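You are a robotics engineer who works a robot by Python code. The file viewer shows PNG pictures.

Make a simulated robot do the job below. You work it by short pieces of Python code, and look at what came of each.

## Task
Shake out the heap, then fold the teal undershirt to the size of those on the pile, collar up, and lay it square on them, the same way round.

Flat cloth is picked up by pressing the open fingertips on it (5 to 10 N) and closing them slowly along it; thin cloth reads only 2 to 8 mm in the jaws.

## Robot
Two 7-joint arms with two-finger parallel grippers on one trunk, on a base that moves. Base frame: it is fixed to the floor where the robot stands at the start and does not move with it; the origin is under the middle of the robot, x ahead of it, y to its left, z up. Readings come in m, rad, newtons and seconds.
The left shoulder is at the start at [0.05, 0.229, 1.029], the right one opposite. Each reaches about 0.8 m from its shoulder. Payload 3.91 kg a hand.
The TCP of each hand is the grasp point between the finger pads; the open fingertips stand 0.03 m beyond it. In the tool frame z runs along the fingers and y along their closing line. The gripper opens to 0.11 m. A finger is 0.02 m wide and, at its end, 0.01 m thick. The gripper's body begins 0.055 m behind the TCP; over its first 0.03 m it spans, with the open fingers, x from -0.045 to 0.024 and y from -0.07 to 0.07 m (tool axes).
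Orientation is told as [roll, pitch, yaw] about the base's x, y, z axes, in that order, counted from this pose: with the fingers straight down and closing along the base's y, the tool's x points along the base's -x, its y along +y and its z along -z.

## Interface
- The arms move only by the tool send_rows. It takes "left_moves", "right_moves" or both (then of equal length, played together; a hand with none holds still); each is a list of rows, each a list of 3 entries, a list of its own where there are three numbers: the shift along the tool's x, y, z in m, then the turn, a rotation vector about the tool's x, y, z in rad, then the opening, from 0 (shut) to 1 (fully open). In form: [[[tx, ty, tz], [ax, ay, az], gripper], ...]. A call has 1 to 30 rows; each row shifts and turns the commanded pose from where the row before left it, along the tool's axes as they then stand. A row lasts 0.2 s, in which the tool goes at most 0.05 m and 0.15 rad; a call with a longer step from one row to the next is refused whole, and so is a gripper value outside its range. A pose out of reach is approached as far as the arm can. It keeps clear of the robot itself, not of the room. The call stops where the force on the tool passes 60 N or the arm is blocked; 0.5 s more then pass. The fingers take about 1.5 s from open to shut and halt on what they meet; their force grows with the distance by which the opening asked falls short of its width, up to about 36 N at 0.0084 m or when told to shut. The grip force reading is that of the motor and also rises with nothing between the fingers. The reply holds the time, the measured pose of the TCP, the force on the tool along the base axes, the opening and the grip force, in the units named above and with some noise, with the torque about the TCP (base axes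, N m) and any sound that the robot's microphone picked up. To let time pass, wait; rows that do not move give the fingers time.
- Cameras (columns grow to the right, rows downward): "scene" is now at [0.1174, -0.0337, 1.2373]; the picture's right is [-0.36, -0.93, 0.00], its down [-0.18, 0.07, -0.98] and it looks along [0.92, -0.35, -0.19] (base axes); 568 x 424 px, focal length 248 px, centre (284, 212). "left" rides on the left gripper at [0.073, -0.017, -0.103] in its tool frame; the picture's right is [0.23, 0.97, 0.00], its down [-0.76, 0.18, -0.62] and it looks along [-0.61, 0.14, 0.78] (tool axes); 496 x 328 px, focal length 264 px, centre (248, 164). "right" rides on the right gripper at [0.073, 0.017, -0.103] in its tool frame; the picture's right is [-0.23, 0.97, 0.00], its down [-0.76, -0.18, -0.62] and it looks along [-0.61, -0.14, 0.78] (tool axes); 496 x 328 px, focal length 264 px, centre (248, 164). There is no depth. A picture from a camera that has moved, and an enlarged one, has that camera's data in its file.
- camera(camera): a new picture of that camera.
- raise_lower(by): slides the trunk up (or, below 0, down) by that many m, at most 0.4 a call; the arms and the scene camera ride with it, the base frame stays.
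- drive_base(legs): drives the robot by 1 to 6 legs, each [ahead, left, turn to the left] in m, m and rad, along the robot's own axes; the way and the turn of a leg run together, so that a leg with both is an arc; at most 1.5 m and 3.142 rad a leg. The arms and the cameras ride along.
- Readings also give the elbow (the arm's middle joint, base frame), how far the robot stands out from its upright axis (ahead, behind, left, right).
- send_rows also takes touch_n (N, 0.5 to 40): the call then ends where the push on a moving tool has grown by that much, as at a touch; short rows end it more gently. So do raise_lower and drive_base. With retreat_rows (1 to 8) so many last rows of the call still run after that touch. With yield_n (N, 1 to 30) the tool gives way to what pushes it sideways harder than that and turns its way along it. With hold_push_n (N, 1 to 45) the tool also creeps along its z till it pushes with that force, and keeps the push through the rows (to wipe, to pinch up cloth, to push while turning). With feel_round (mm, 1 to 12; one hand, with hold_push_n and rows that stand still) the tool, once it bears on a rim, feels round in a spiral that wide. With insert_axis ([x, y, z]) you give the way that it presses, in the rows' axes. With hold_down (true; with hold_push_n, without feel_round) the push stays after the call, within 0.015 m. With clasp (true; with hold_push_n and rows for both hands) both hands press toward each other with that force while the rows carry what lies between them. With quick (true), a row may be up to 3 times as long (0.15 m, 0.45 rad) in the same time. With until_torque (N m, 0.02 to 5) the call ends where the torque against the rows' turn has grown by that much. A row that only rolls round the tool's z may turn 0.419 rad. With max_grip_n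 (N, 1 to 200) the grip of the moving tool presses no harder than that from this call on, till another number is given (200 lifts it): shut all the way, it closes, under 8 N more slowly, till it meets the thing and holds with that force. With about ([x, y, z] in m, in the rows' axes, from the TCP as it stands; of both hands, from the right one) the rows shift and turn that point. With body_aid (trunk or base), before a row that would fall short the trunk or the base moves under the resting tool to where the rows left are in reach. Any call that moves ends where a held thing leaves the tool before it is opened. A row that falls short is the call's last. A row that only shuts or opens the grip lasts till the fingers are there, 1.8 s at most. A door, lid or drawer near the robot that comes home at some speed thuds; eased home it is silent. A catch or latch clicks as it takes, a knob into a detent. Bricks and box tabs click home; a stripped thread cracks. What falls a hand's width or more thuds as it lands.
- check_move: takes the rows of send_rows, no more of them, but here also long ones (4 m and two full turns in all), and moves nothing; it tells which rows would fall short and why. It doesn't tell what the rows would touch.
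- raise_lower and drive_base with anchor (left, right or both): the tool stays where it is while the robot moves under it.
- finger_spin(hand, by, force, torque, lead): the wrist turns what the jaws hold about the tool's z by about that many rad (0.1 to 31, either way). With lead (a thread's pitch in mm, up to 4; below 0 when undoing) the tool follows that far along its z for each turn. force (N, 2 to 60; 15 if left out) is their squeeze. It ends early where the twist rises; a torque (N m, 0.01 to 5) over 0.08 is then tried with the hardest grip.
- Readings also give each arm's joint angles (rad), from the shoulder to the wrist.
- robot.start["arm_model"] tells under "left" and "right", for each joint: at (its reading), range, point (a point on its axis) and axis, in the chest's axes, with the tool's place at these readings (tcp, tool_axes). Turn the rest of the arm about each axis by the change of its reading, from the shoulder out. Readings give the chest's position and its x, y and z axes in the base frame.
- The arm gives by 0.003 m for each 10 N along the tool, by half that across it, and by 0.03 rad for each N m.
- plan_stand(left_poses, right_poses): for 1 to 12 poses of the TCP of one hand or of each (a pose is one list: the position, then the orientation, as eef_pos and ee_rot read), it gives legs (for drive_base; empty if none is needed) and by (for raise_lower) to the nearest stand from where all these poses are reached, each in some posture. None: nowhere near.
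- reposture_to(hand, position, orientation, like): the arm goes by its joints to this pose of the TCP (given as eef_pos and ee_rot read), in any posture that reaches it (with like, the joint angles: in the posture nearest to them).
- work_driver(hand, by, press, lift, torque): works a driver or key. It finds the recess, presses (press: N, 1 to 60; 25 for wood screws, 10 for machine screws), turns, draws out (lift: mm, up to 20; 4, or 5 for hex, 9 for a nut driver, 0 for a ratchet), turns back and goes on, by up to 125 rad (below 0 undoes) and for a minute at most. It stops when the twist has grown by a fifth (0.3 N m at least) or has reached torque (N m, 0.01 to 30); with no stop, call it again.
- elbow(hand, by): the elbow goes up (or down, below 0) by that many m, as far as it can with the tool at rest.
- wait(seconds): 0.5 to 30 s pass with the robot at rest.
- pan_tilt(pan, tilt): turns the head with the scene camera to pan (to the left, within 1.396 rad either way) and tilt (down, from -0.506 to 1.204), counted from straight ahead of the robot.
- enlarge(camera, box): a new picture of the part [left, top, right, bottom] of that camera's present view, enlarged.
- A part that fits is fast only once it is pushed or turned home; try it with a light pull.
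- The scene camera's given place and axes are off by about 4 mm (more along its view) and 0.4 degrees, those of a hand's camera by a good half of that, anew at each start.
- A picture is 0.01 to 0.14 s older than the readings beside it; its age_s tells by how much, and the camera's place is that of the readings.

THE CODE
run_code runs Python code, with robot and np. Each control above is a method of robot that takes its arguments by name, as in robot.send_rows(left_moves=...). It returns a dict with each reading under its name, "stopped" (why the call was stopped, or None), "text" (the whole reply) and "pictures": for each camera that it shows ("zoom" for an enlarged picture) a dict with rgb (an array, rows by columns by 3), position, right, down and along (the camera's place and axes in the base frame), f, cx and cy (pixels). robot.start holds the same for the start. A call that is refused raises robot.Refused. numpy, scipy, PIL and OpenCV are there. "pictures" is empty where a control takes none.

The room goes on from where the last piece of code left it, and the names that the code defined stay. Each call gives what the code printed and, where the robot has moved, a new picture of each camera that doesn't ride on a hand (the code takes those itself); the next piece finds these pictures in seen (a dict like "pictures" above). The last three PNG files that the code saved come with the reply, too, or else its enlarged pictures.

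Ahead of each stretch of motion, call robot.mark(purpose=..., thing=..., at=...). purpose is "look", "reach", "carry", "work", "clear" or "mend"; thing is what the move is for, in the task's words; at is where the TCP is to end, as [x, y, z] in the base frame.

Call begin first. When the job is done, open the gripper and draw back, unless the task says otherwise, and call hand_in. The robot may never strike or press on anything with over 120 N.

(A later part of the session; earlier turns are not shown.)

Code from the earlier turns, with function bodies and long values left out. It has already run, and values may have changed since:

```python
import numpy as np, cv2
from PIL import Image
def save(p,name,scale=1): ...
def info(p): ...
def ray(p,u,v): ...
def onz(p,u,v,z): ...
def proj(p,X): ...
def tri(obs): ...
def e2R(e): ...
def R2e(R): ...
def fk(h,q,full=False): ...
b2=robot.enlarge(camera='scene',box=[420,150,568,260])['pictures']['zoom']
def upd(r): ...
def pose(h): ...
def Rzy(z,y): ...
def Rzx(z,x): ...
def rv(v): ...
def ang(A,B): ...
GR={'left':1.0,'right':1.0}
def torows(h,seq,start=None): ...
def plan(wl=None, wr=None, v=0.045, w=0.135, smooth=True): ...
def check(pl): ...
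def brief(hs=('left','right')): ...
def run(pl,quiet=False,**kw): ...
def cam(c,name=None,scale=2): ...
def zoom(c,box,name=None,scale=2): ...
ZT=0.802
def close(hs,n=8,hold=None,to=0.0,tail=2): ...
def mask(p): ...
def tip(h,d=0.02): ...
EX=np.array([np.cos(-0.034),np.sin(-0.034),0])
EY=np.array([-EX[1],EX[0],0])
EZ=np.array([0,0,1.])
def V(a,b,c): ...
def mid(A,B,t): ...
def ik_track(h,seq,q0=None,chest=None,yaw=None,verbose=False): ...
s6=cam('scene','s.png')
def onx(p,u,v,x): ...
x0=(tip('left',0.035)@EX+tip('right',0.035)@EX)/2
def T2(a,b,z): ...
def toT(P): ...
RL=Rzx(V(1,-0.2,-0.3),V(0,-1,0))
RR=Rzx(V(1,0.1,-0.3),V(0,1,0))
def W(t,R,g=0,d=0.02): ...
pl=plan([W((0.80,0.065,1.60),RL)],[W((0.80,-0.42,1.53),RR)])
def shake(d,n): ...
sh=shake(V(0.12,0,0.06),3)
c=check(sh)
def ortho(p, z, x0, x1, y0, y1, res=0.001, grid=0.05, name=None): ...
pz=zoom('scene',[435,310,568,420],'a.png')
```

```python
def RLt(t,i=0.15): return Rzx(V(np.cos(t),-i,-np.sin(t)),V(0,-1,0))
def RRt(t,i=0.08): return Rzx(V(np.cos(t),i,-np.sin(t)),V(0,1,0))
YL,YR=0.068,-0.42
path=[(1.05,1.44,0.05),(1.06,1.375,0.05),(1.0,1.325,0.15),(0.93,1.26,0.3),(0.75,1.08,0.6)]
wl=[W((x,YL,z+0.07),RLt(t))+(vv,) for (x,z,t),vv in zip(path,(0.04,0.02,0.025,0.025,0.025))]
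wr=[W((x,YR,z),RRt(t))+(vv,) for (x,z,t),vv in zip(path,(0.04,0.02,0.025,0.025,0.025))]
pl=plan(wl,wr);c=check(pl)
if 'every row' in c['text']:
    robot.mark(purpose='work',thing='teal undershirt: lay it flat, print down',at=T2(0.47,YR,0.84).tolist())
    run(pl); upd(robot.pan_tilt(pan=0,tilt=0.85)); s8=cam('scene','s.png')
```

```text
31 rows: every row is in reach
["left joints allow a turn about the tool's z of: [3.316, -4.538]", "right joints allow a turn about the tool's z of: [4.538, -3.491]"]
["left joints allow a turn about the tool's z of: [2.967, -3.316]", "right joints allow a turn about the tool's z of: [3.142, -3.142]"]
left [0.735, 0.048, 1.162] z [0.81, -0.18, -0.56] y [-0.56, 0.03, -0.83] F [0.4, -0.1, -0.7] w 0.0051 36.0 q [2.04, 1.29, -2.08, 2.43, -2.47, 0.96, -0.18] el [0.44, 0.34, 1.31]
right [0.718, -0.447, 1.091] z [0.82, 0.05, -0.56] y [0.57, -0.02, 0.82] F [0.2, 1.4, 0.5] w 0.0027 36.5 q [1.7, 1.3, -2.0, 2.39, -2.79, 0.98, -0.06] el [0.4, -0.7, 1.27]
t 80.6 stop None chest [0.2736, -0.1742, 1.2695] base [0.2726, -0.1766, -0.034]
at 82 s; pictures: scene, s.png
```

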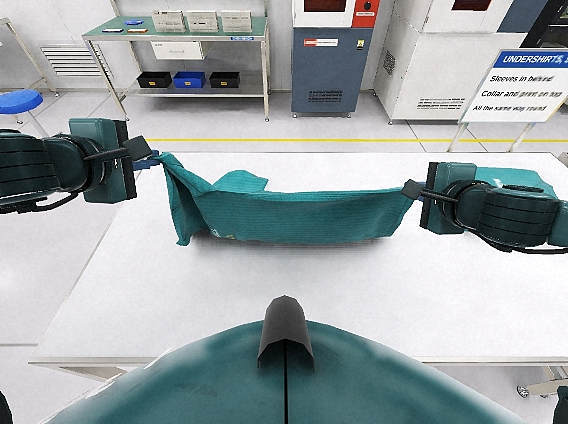

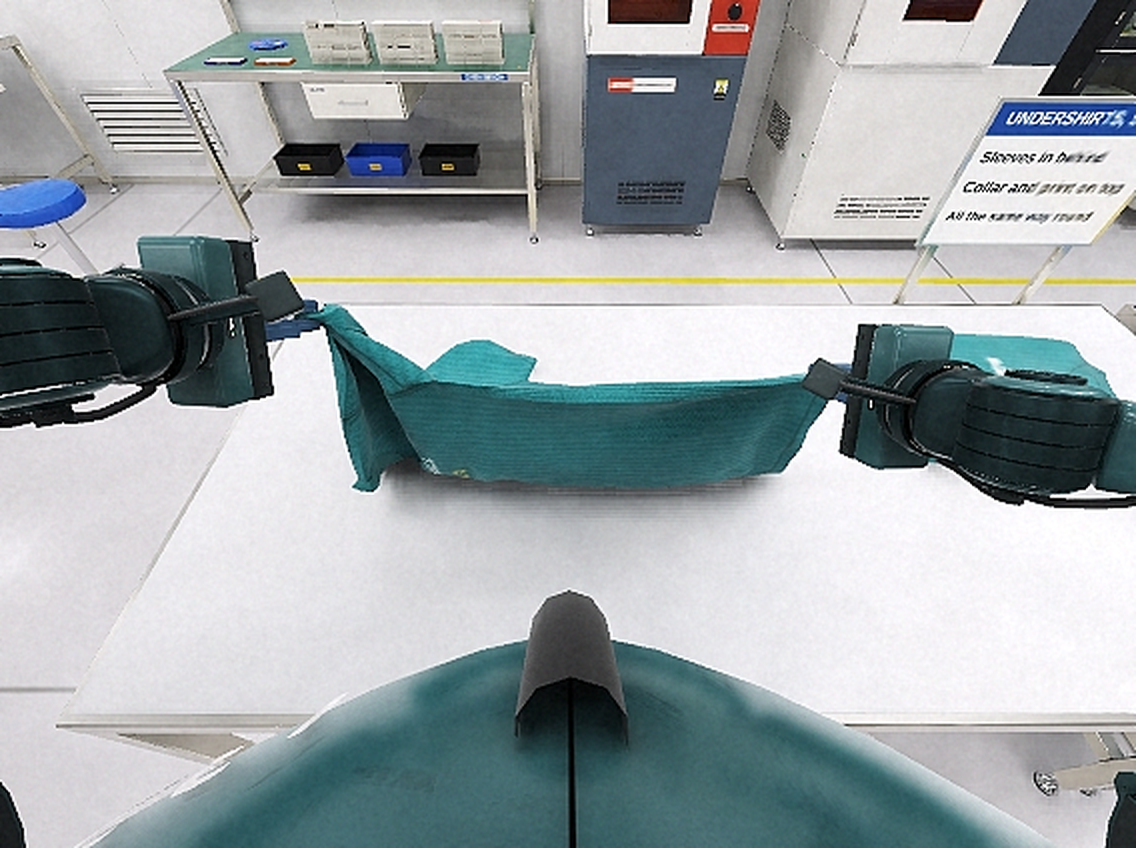

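```python
f1=zoom('scene',[140,140,290,255],'a.png'); l7=cam('left','b.png'); r9=cam('right','c.png')
print(toT(onz(s8,485/2,341/2,ZT)),toT(onz(s8,536/2,360/2,ZT)))
```

```text
[ 1.14544006 -0.00408137  0.802     ] [ 1.09002074 -0.10534435  0.802     ]
at 82 s; pictures: a.png, b.png, c.png
```

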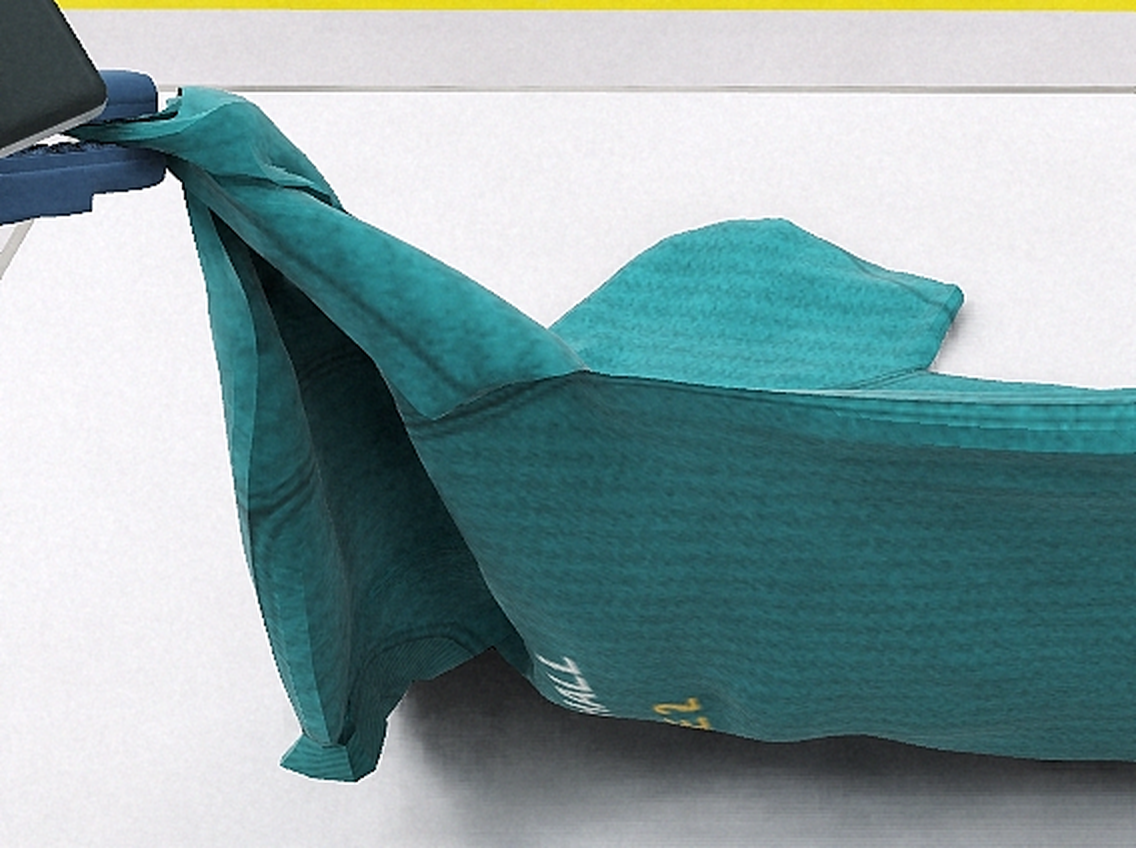

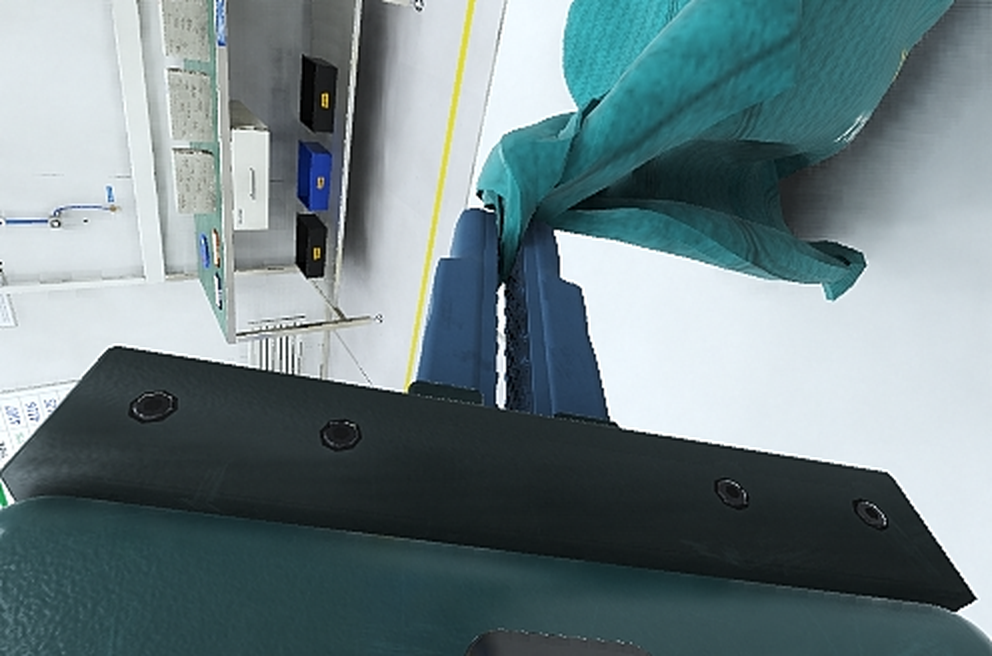

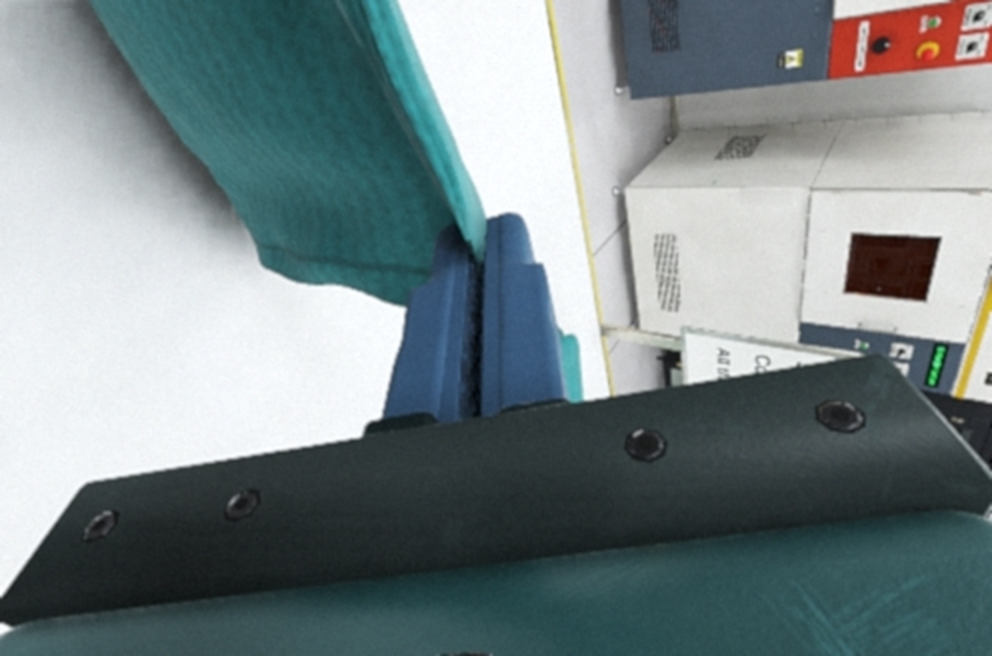

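```python
upd(robot.drive_base(legs=[[-0.12,0.04,0]])); brief()
print(toT(tip('left')),toT(tip('right')))
s9=cam('scene','s.png'); f2=zoom('scene',[140,130,310,260],'a.png')
```

```text
left [0.618, 0.092, 1.162] z [0.81, -0.18, -0.56] y [-0.56, 0.03, -0.83] F [0.1, 0.0, -0.7] w 0.0051 35.9 q [2.04, 1.29, -2.08, 2.43, -2.47, 0.96, -0.18] el [0.32, 0.39, 1.31]
right [0.6, -0.403, 1.093] z [0.82, 0.05, -0.56] y [0.56, -0.02, 0.83] F [0.0, 1.5, 0.6] w 0.0027 36.2 q [1.7, 1.3, -2.0, 2.39, -2.79, 0.98, -0.06] el [0.29, -0.66, 1.27]
t 83.7 stop None chest [0.1557, -0.1296, 1.2694] base [0.1564, -0.128, -0.036]
[0.63047303 0.10950888 1.15127863] [ 0.62940208 -0.38063586  1.08133948]
at 84 s; pictures: scene, s.png, a.png
```

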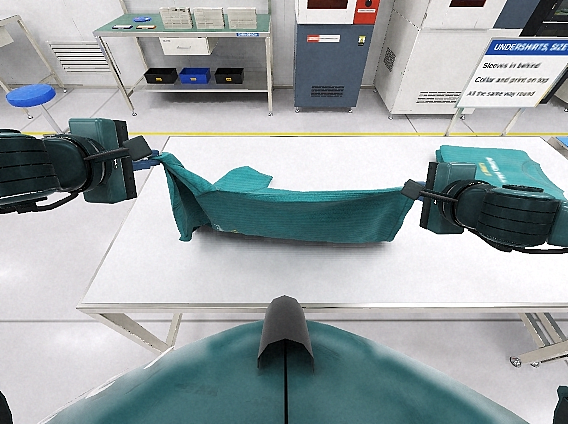

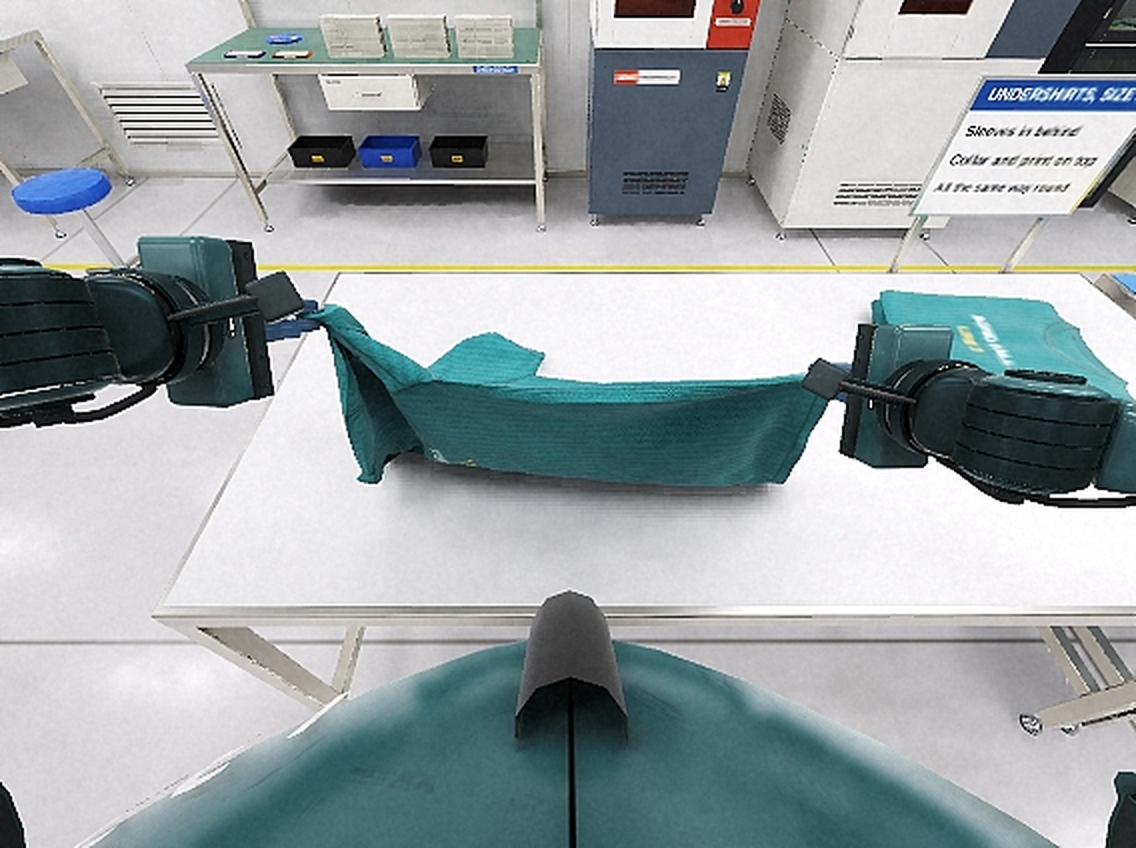

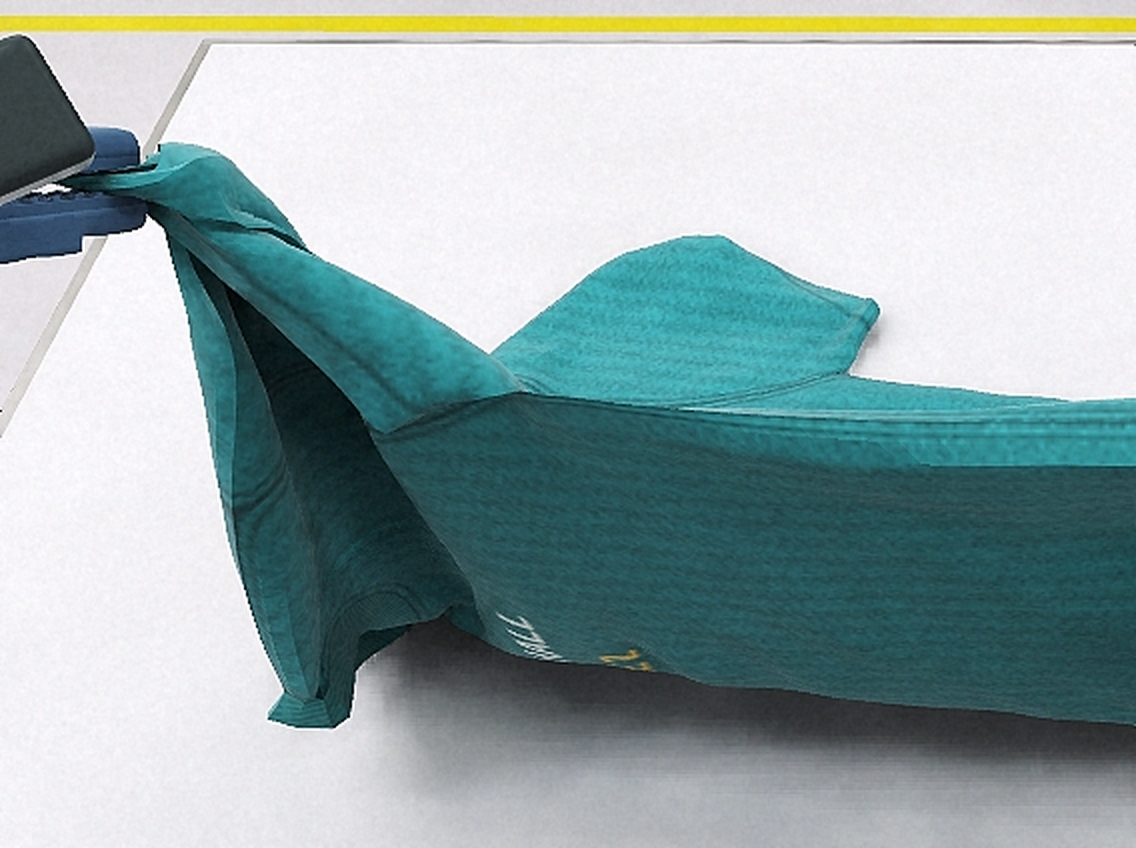

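```python
print(toT(onz(s9,497/2,333/2,ZT)))
wl=[W((0.53,0.105,1.03),RLt(1.05)),W((0.435,0.075,0.915),RLt(1.35)),W((0.365,0.05,0.835),RLt(1.5))]
wr=[W((0.545,-0.382,0.97),RRt(1.05)),W((0.48,-0.41,0.875),RRt(1.35)),W((0.445,-0.435,0.83),RRt(1.5))]
pl=plan(wl,wr,v=0.022,w=0.1);c=check(pl)
if 'every row' in c['text']:
    run(pl); s10=cam('scene','s.png'); ortho(s10,ZT+0.004,0.3,1.15,-0.6,0.35,0.001,name='o.png')
```

```text
[1.05137531 0.01420849 0.802     ]
19 rows: left hand would fall short: row 8 (row 8: joint 4 at its end (1 is at the shoulder); short by 0.011 m and 0.017 rad; another posture of the arm reaches the last pose; with body_aid the robot looks for a place from which the rows are in reach)
at 85 s; pictures: scene
```

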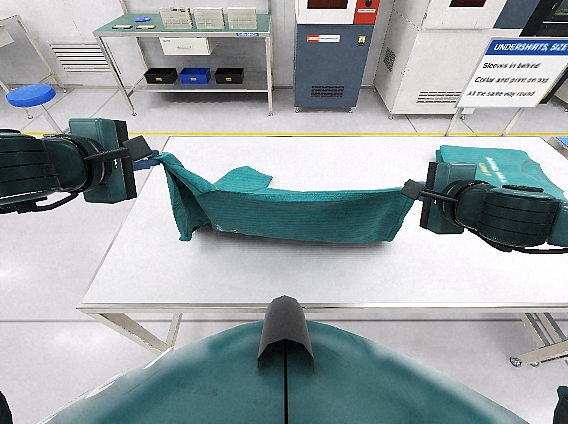

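```python
wl=[W((0.53,0.105,1.03),RLt(1.3)),W((0.435,0.075,0.915),RLt(1.55)),W((0.365,0.05,0.835),RLt(1.57))]
wr=[W((0.545,-0.382,0.97),RRt(1.15)),W((0.48,-0.41,0.875),RRt(1.4)),W((0.445,-0.435,0.83),RRt(1.5))]
pl=plan(wl,wr,v=0.022,w=0.1);c=check(pl)
if 'every row' in c['text']:
    run(pl); s10=cam('scene','s.png'); ortho(s10,ZT+0.004,0.3,1.15,-0.6,0.35,0.001,name='o.png')
```

```text
20 rows: every row is in reach
["left joints allow a turn about the tool's z of: [3.316, -4.189]", "right joints allow a turn about the tool's z of: [3.491, -2.618]"]
left [0.366, 0.04, 0.855] z [-0.0, -0.15, -0.99] y [-1.0, 0.03, -0.0] F [0.1, 0.2, -0.1] w 0.0048 36.4 q [1.15, 0.95, -2.19, 2.34, -2.52, 1.0, 0.13] el [0.39, 0.33, 1.18]
right [0.428, -0.452, 0.85] z [0.08, 0.08, -0.99] y [1.0, -0.03, 0.07] F [0.2, 0.0, 0.1] w 0.0027 36.0 q [1.29, 1.29, -2.17, 2.12, -2.22, 0.81, -0.48] el [0.28, -0.66, 1.23]
t 89.5 stop None chest [0.1557, -0.1297, 1.2693] base [0.1559, -0.1278, -0.036]
at 90 s; pictures: scene, s.png, o.png
```

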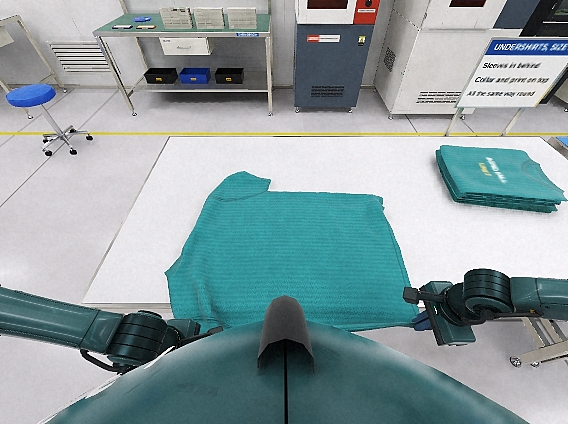

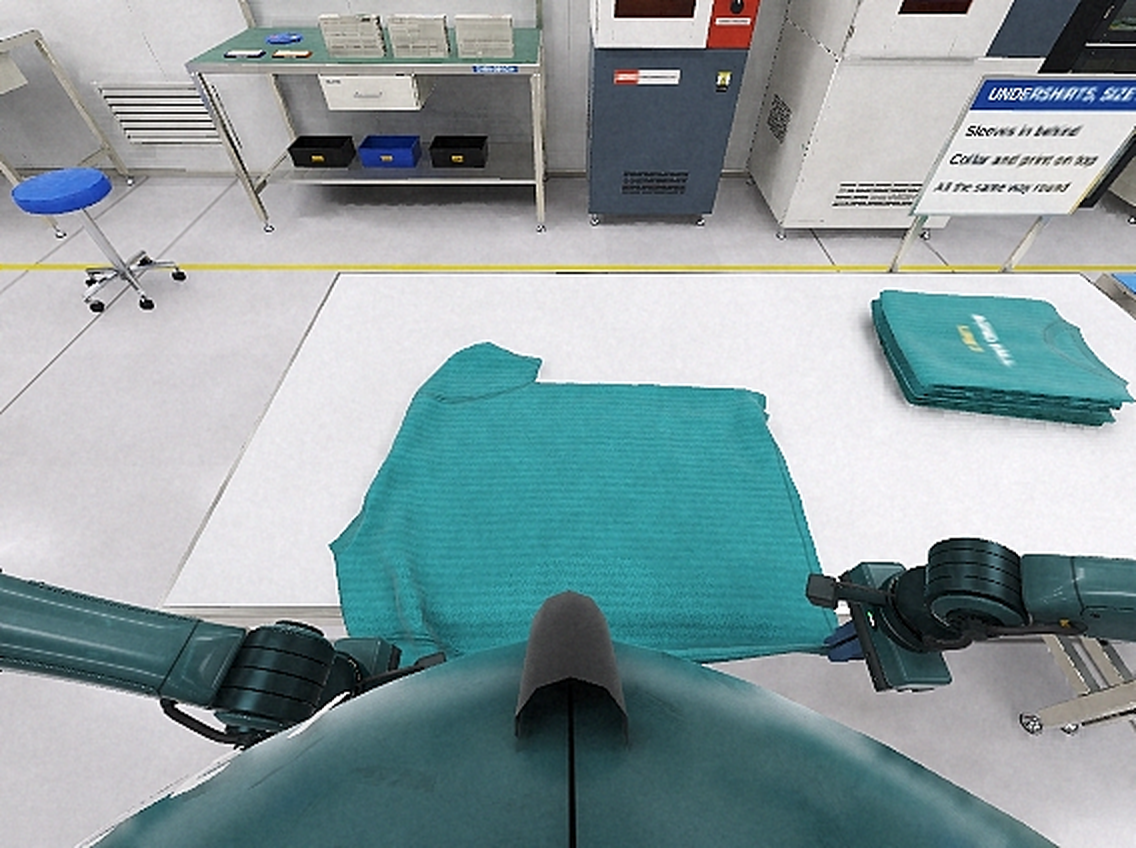

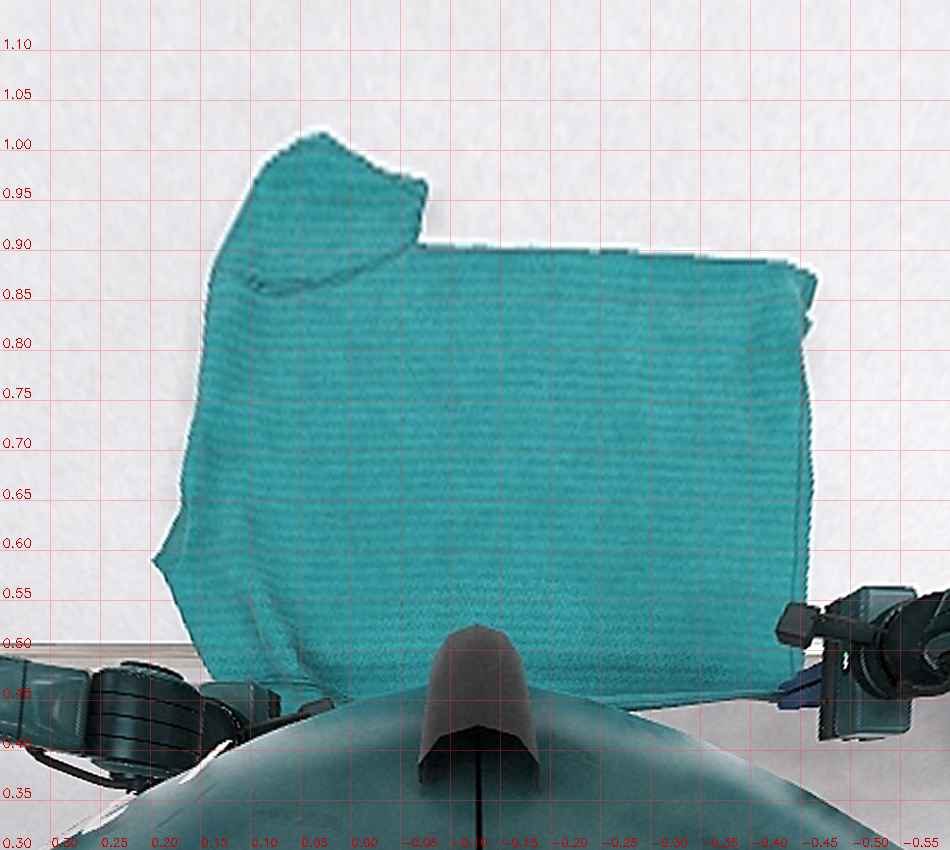

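```python
g1=zoom('scene',[150,165,290,330],'a.png',2); g2=zoom('scene',[340,180,420,240],'b.png'); l8=cam('left','c.png')
```

```text
at 90 s; pictures: a.png, b.png, c.png
```

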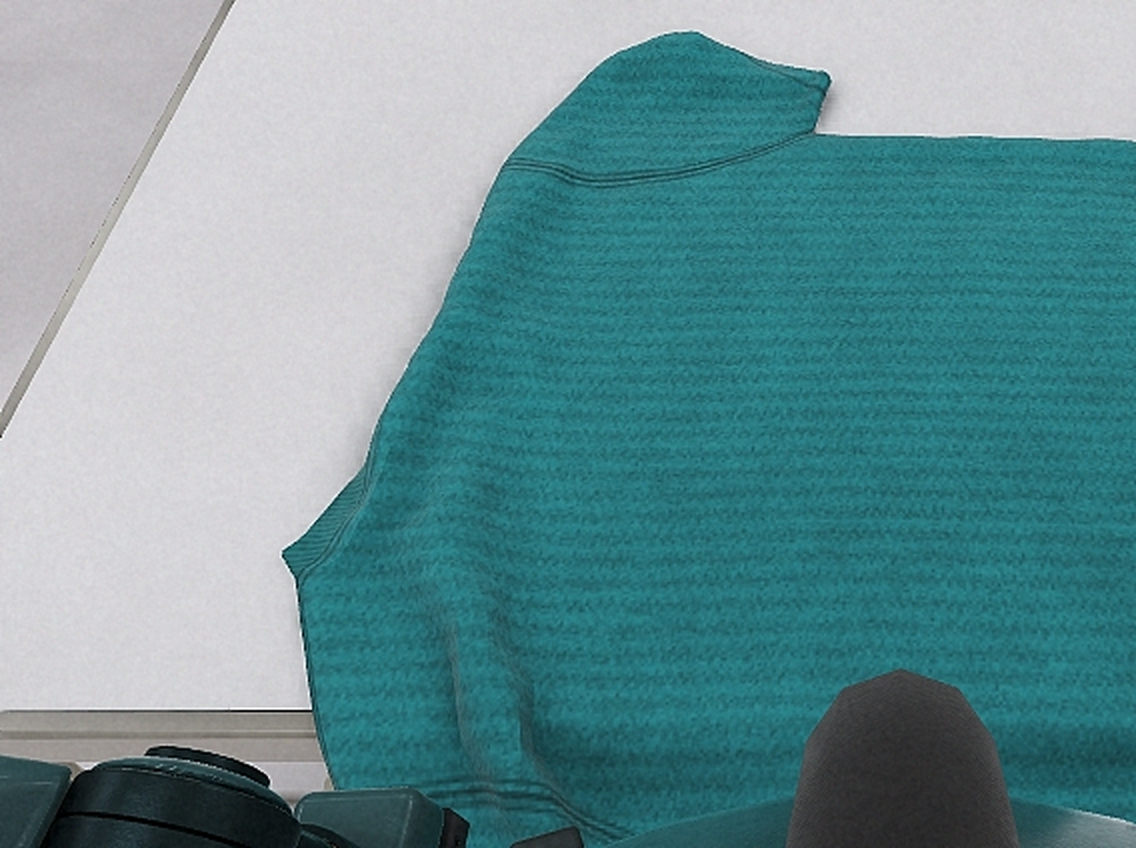

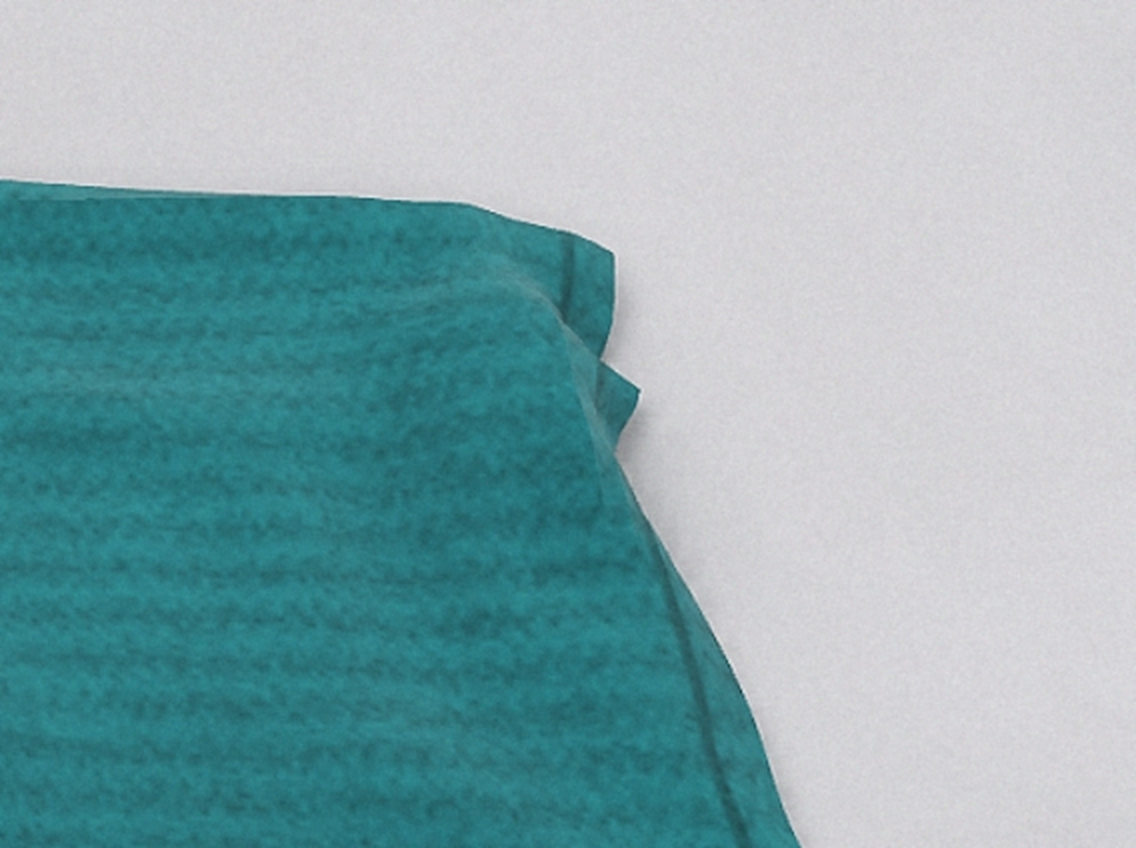

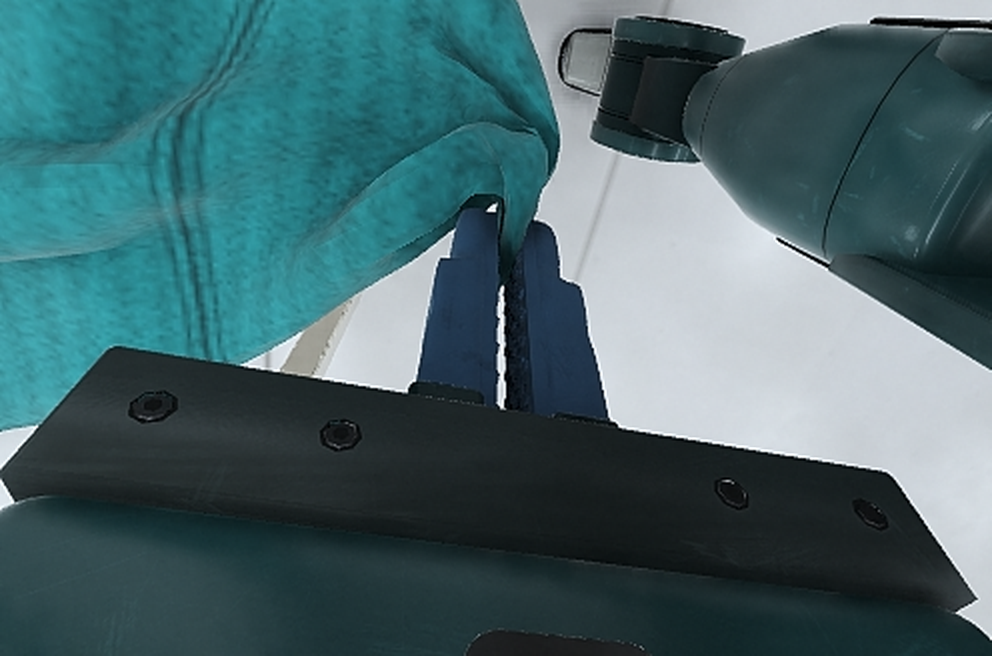

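```python
def W3(t,R,g=0,v=None): return (T2(*t)-R[:,2]*0.03,R,g)+((v,) if v else ())
print(toT(tip('left',0.03)),toT(tip('right',0.03)))
wl=[W3((0.395,0.052,0.91),RLt(1.6)),W3((0.50,0.055,0.965),RLt(1.75)),W3((0.62,0.055,0.915),RLt(1.85)),W3((0.678,0.055,0.835),RLt(1.82))]
wr=[W3((0.46,-0.435,0.865),RRt(1.6)),W3((0.51,-0.436,0.895),RRt(1.8)),W3((0.56,-0.436,0.87),RRt(2.0)),W3((0.583,-0.436,0.828),RRt(2.12))]
pl=plan(wl,wr,v=0.022,w=0.1);c=check(pl)
def mosaic(z,x0,x1,y0,y1,res=0.001,name=None,nx=2,ny=2,grid=0.05):
    rows=[]
    xs=np.linspace(x1,x0,nx+1);ys=np.linspace(y1,y0,ny+1);base=cam('scene');out=ortho(base,z,x0,x1,y0,y1,res,0)
    H,Wd=out.shape[:2]
    for i in range(nx):
        for j in range(ny):
            uv=proj(base,[T2(a,b,z) for a in xs[i:i+2] for b in ys[j:j+2]]);lo=np.maximum(np.floor(uv.min(0))-3,0);hi=np.minimum(np.ceil(uv.max(0))+3,[568,424])
            if (hi-lo).min()<12: continue
            p=zoom('scene',[lo[0],lo[1],hi[0],hi[1]]);o=ortho(p,z,x0,x1,y0,y1,res,0)
            r0_,r1_=int(i*H/nx),int((i+1)*H/nx);c0,c1=int(j*Wd/ny),int((j+1)*Wd/ny);out[r0_:r1_,c0:c1]=o[r0_:r1_,c0:c1]
    raw=out.copy();ov=out.copy()
    for x in np.arange(np.ceil(x0/grid)*grid,x1,grid):
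        r=int(round((x1-x)/res));cv2.line(ov,(0,r),(Wd,r),(255,60,60),1)
    for y in np.arange(np.ceil(y0/grid)*grid,y1,grid):
        c=int(round((y1-y)/res));cv2.line(ov,(c,0),(c,H),(255,60,60),1)
    im=cv2.addWeighted(out,0.75,ov,0.25,0)
    for x in np.arange(np.ceil(x0/grid)*grid,x1,grid): cv2.putText(im,'%.2f'%x,(2,int((x1-x)/res)-2),0,0.42,(200,0,0),1)
    for y in np.arange(np.ceil(y0/grid)*grid,y1,grid): cv2.putText(im,'%.2f'%y,(int((y1-y)/res)+2,H-4),0,0.38,(200,0,0),1)
    if name: Image.fromarray(im).save(name)
    return raw
flat=mosaic(ZT+0.005,0.42,1.08,-0.55,0.28,0.0008,'o0.png')
if 'every row' in c['text']:
    robot.mark(purpose='work',thing='teal undershirt: fold the near side and sleeve in',at=wr[-1][0].tolist())
    run(pl); s11=cam('scene','s.png'); m=mosaic(ZT+0.008,0.42,1.08,-0.55,0.28,0.0008,'o.png')
```

```text
[0.36466835 0.0481979  0.82542833] [ 0.44554335 -0.43467468  0.81988001]
23 rows: every row is in reach
["left joints allow a turn about the tool's z of: [1.745, -4.189]", "right joints allow a turn about the tool's z of: [4.363, -1.745]"]
left [0.687, 0.036, 0.862] z [-0.25, -0.14, -0.96] y [-0.97, 0.03, 0.25] F [-0.2, 0.1, -0.1] w 0.0048 36.6 q [1.27, 0.39, -1.84, 0.88, -1.28, 1.26, -1.13] el [0.5, 0.19, 1.18]
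right [0.584, -0.458, 0.853] z [-0.52, 0.09, -0.85] y [0.85, -0.03, -0.52] F [0.0, -0.8, 0.5] w 0.0027 36.1 q [1.27, 0.62, -1.97, 0.96, -1.18, 1.46, -1.29] el [0.44, -0.53, 1.18]
t 95.3 stop None chest [0.1556, -0.1298, 1.2685] base [0.1559, -0.1278, -0.036]
at 95 s; pictures: scene, o0.png, s.png, o.png
```

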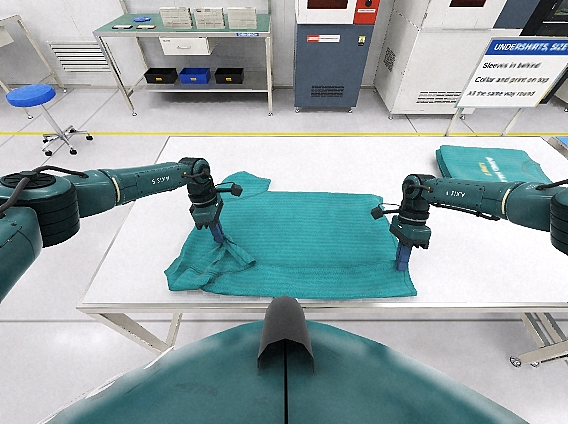

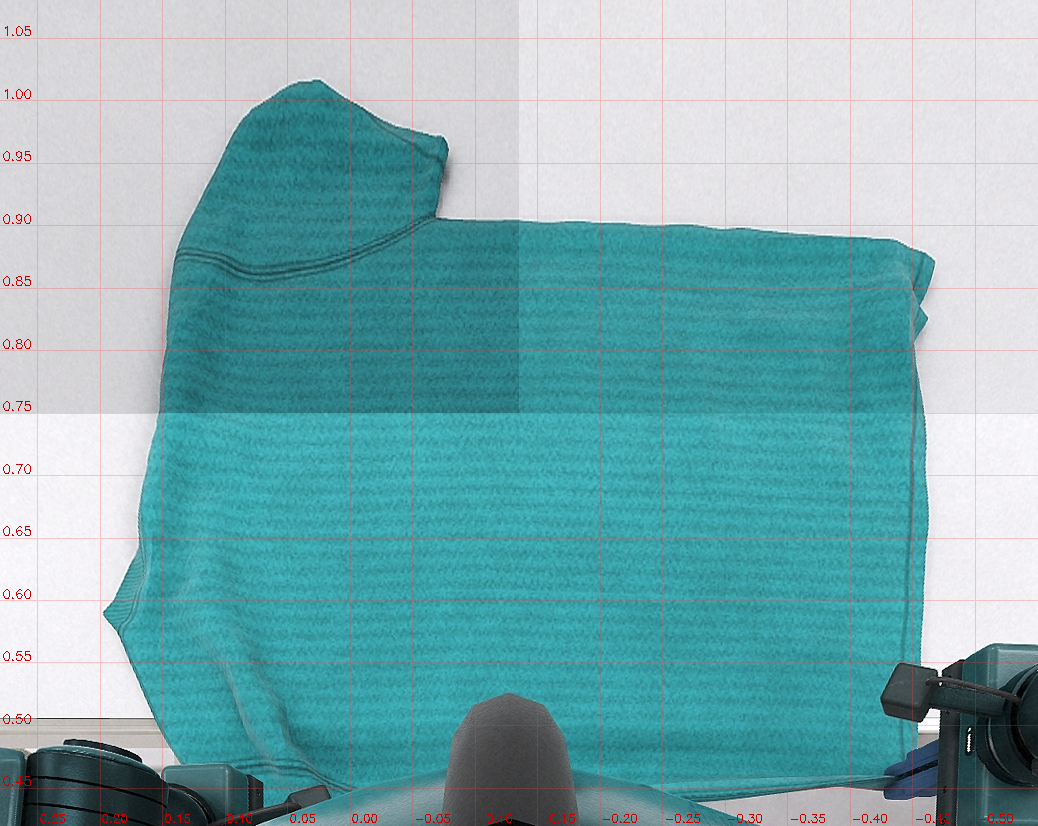

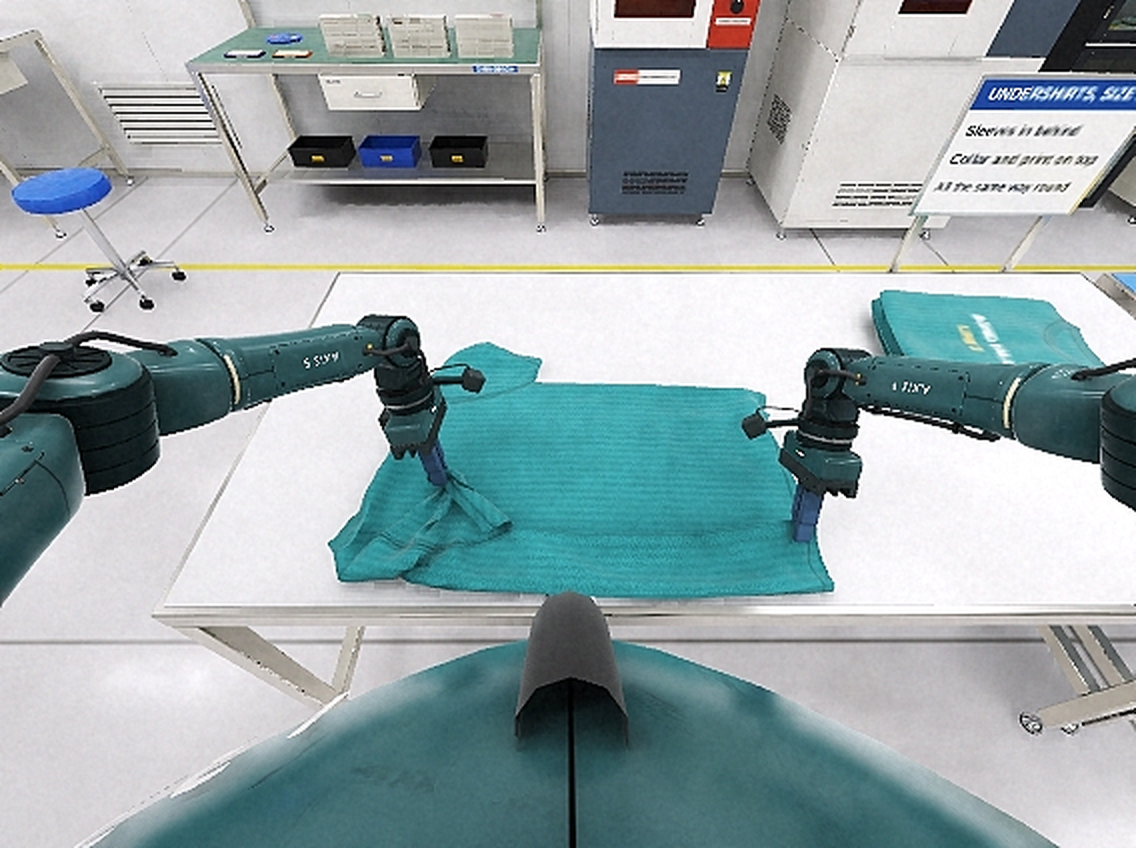

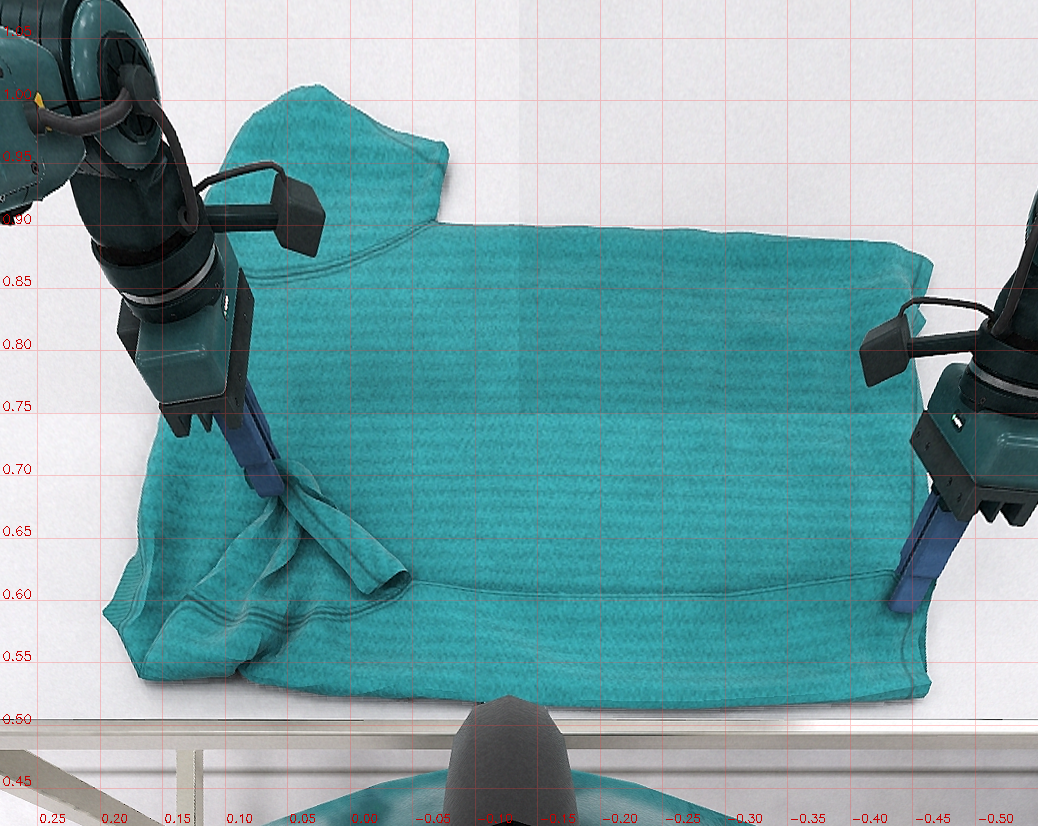

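```python
def setgrip(d):
    r=upd(robot.send_rows(**{h+'_moves':[[[0,0,0],[0,0,0],g]] for h,g in d.items()}));GR.update(d);return r
robot.mark(purpose='clear',thing='teal undershirt',at=T2(0.75,0.07,0.95).tolist())
setgrip({'left':0.3,'right':0.25})
PL,QL=pose('left');PR,QR=pose('right')
RLs=Rzx(V(np.sin(0.55),0,-np.cos(0.55)),V(1,0,0))
RRs=RRt(1.57,0.0)
pl=plan([(PL-QL[:,2]*0.05+V(0.01,0,0),QL,0.3,0.025),W3((0.79,0.105,0.93),RLs,0.6)],[(PR-QR[:,2]*0.05,QR,0.25,0.025),W3((0.73,-0.40,0.91),RRs,0.5)]);c=check(pl)
if 'every row' in c['text']:
    run(pl); s12=cam('scene','s.png'); m=mosaic(ZT+0.008,0.42,1.08,-0.55,0.28,0.0008,'o.png')
```

```text
16 rows: every row is in reach
["left joints allow a turn about the tool's z of: [4.363, -2.094]", "right joints allow a turn about the tool's z of: [4.189, -1.92]"]
left [0.778, 0.077, 0.956] z [0.52, -0.01, -0.85] y [-0.03, -1.0, -0.0] F [0.2, 0.0, -0.2] w 0.0663 0.1 q [1.52, 0.65, -2.0, 1.42, -2.09, 0.78, 1.1] el [0.48, 0.26, 1.25]
right [0.717, -0.424, 0.94] z [-0.01, -0.0, -1.0] y [1.0, -0.04, -0.01] F [0.2, 0.1, 0.1] w 0.0546 0.0 q [1.5, 0.58, -1.97, 1.08, -1.41, 1.17, -1.09] el [0.46, -0.52, 1.25]
t 100.6 stop None chest [0.1554, -0.1298, 1.2715] base [0.1559, -0.1278, -0.036]
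at 101 s; pictures: scene, s.png, o.png
```

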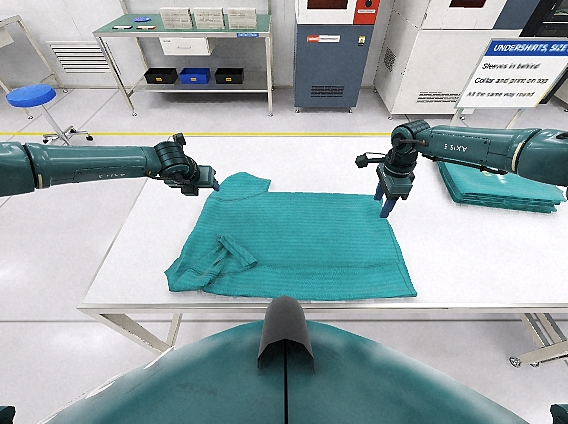

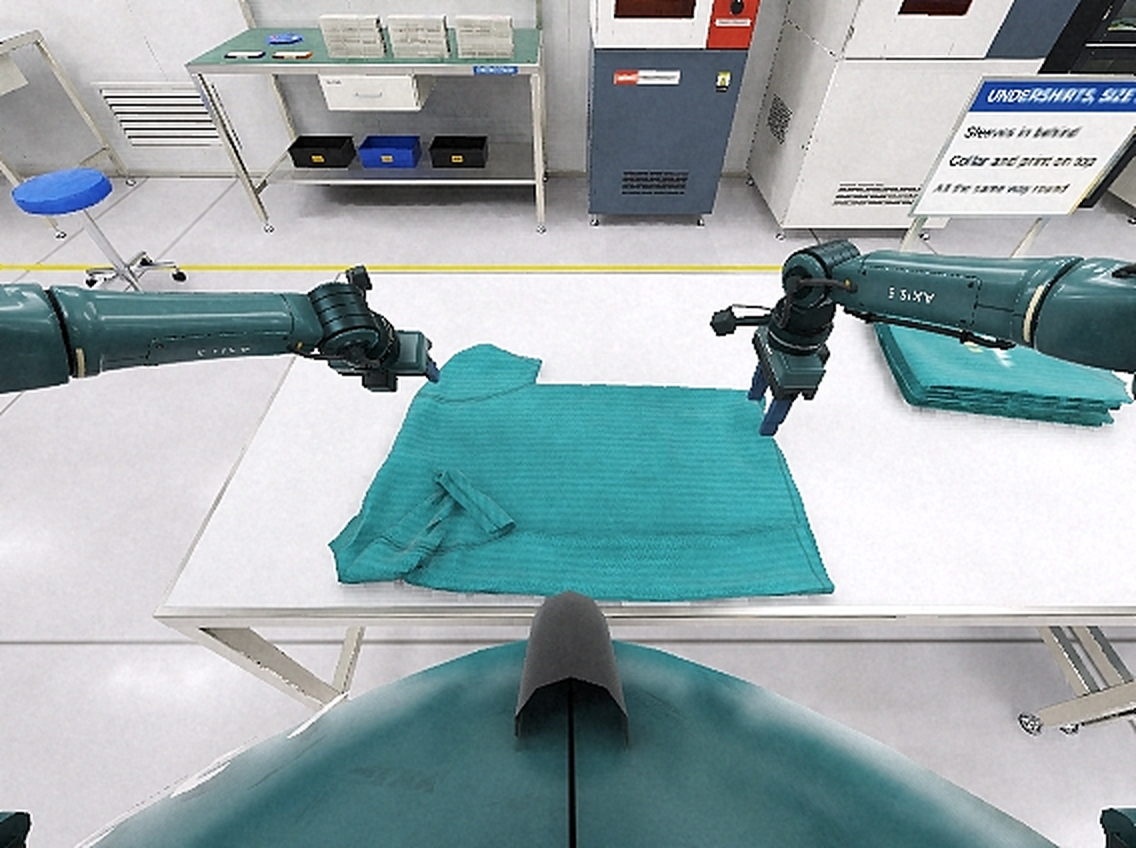

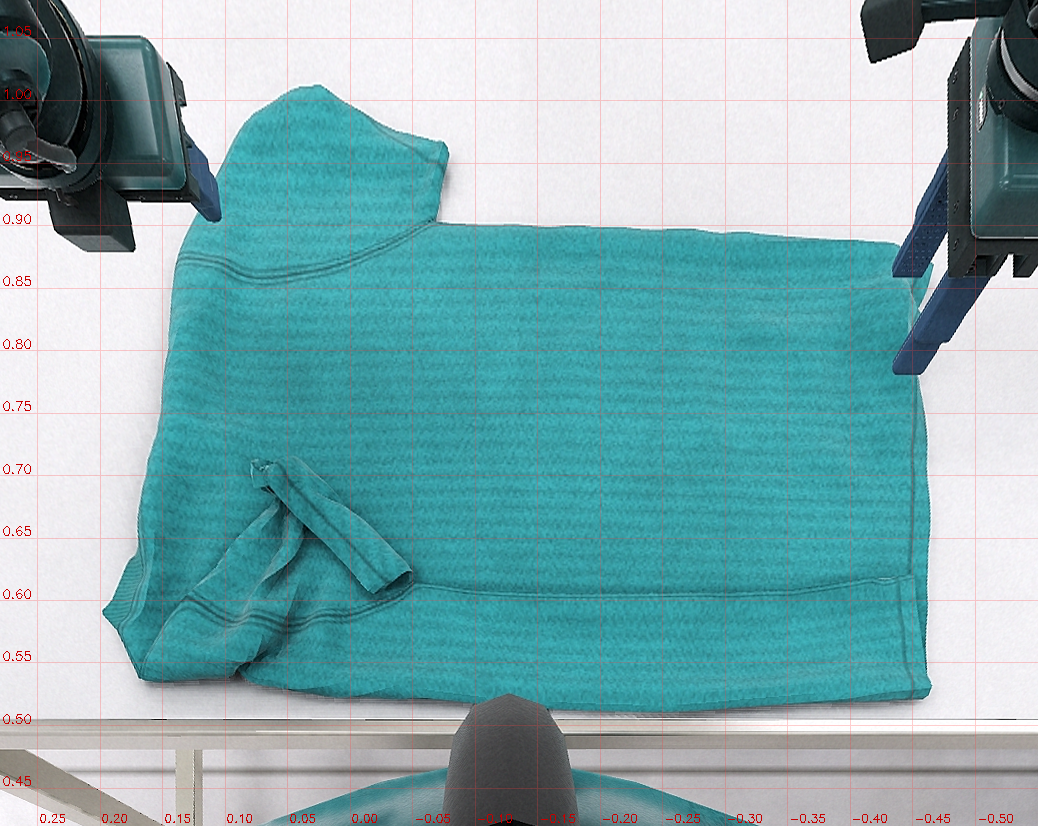

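```python
l9=cam('left','a.png'); h1=zoom('scene',[155,220,275,305],'b.png'); r10=cam('right','c.png')
```

```text
at 101 s; pictures: a.png, b.png, c.png
```

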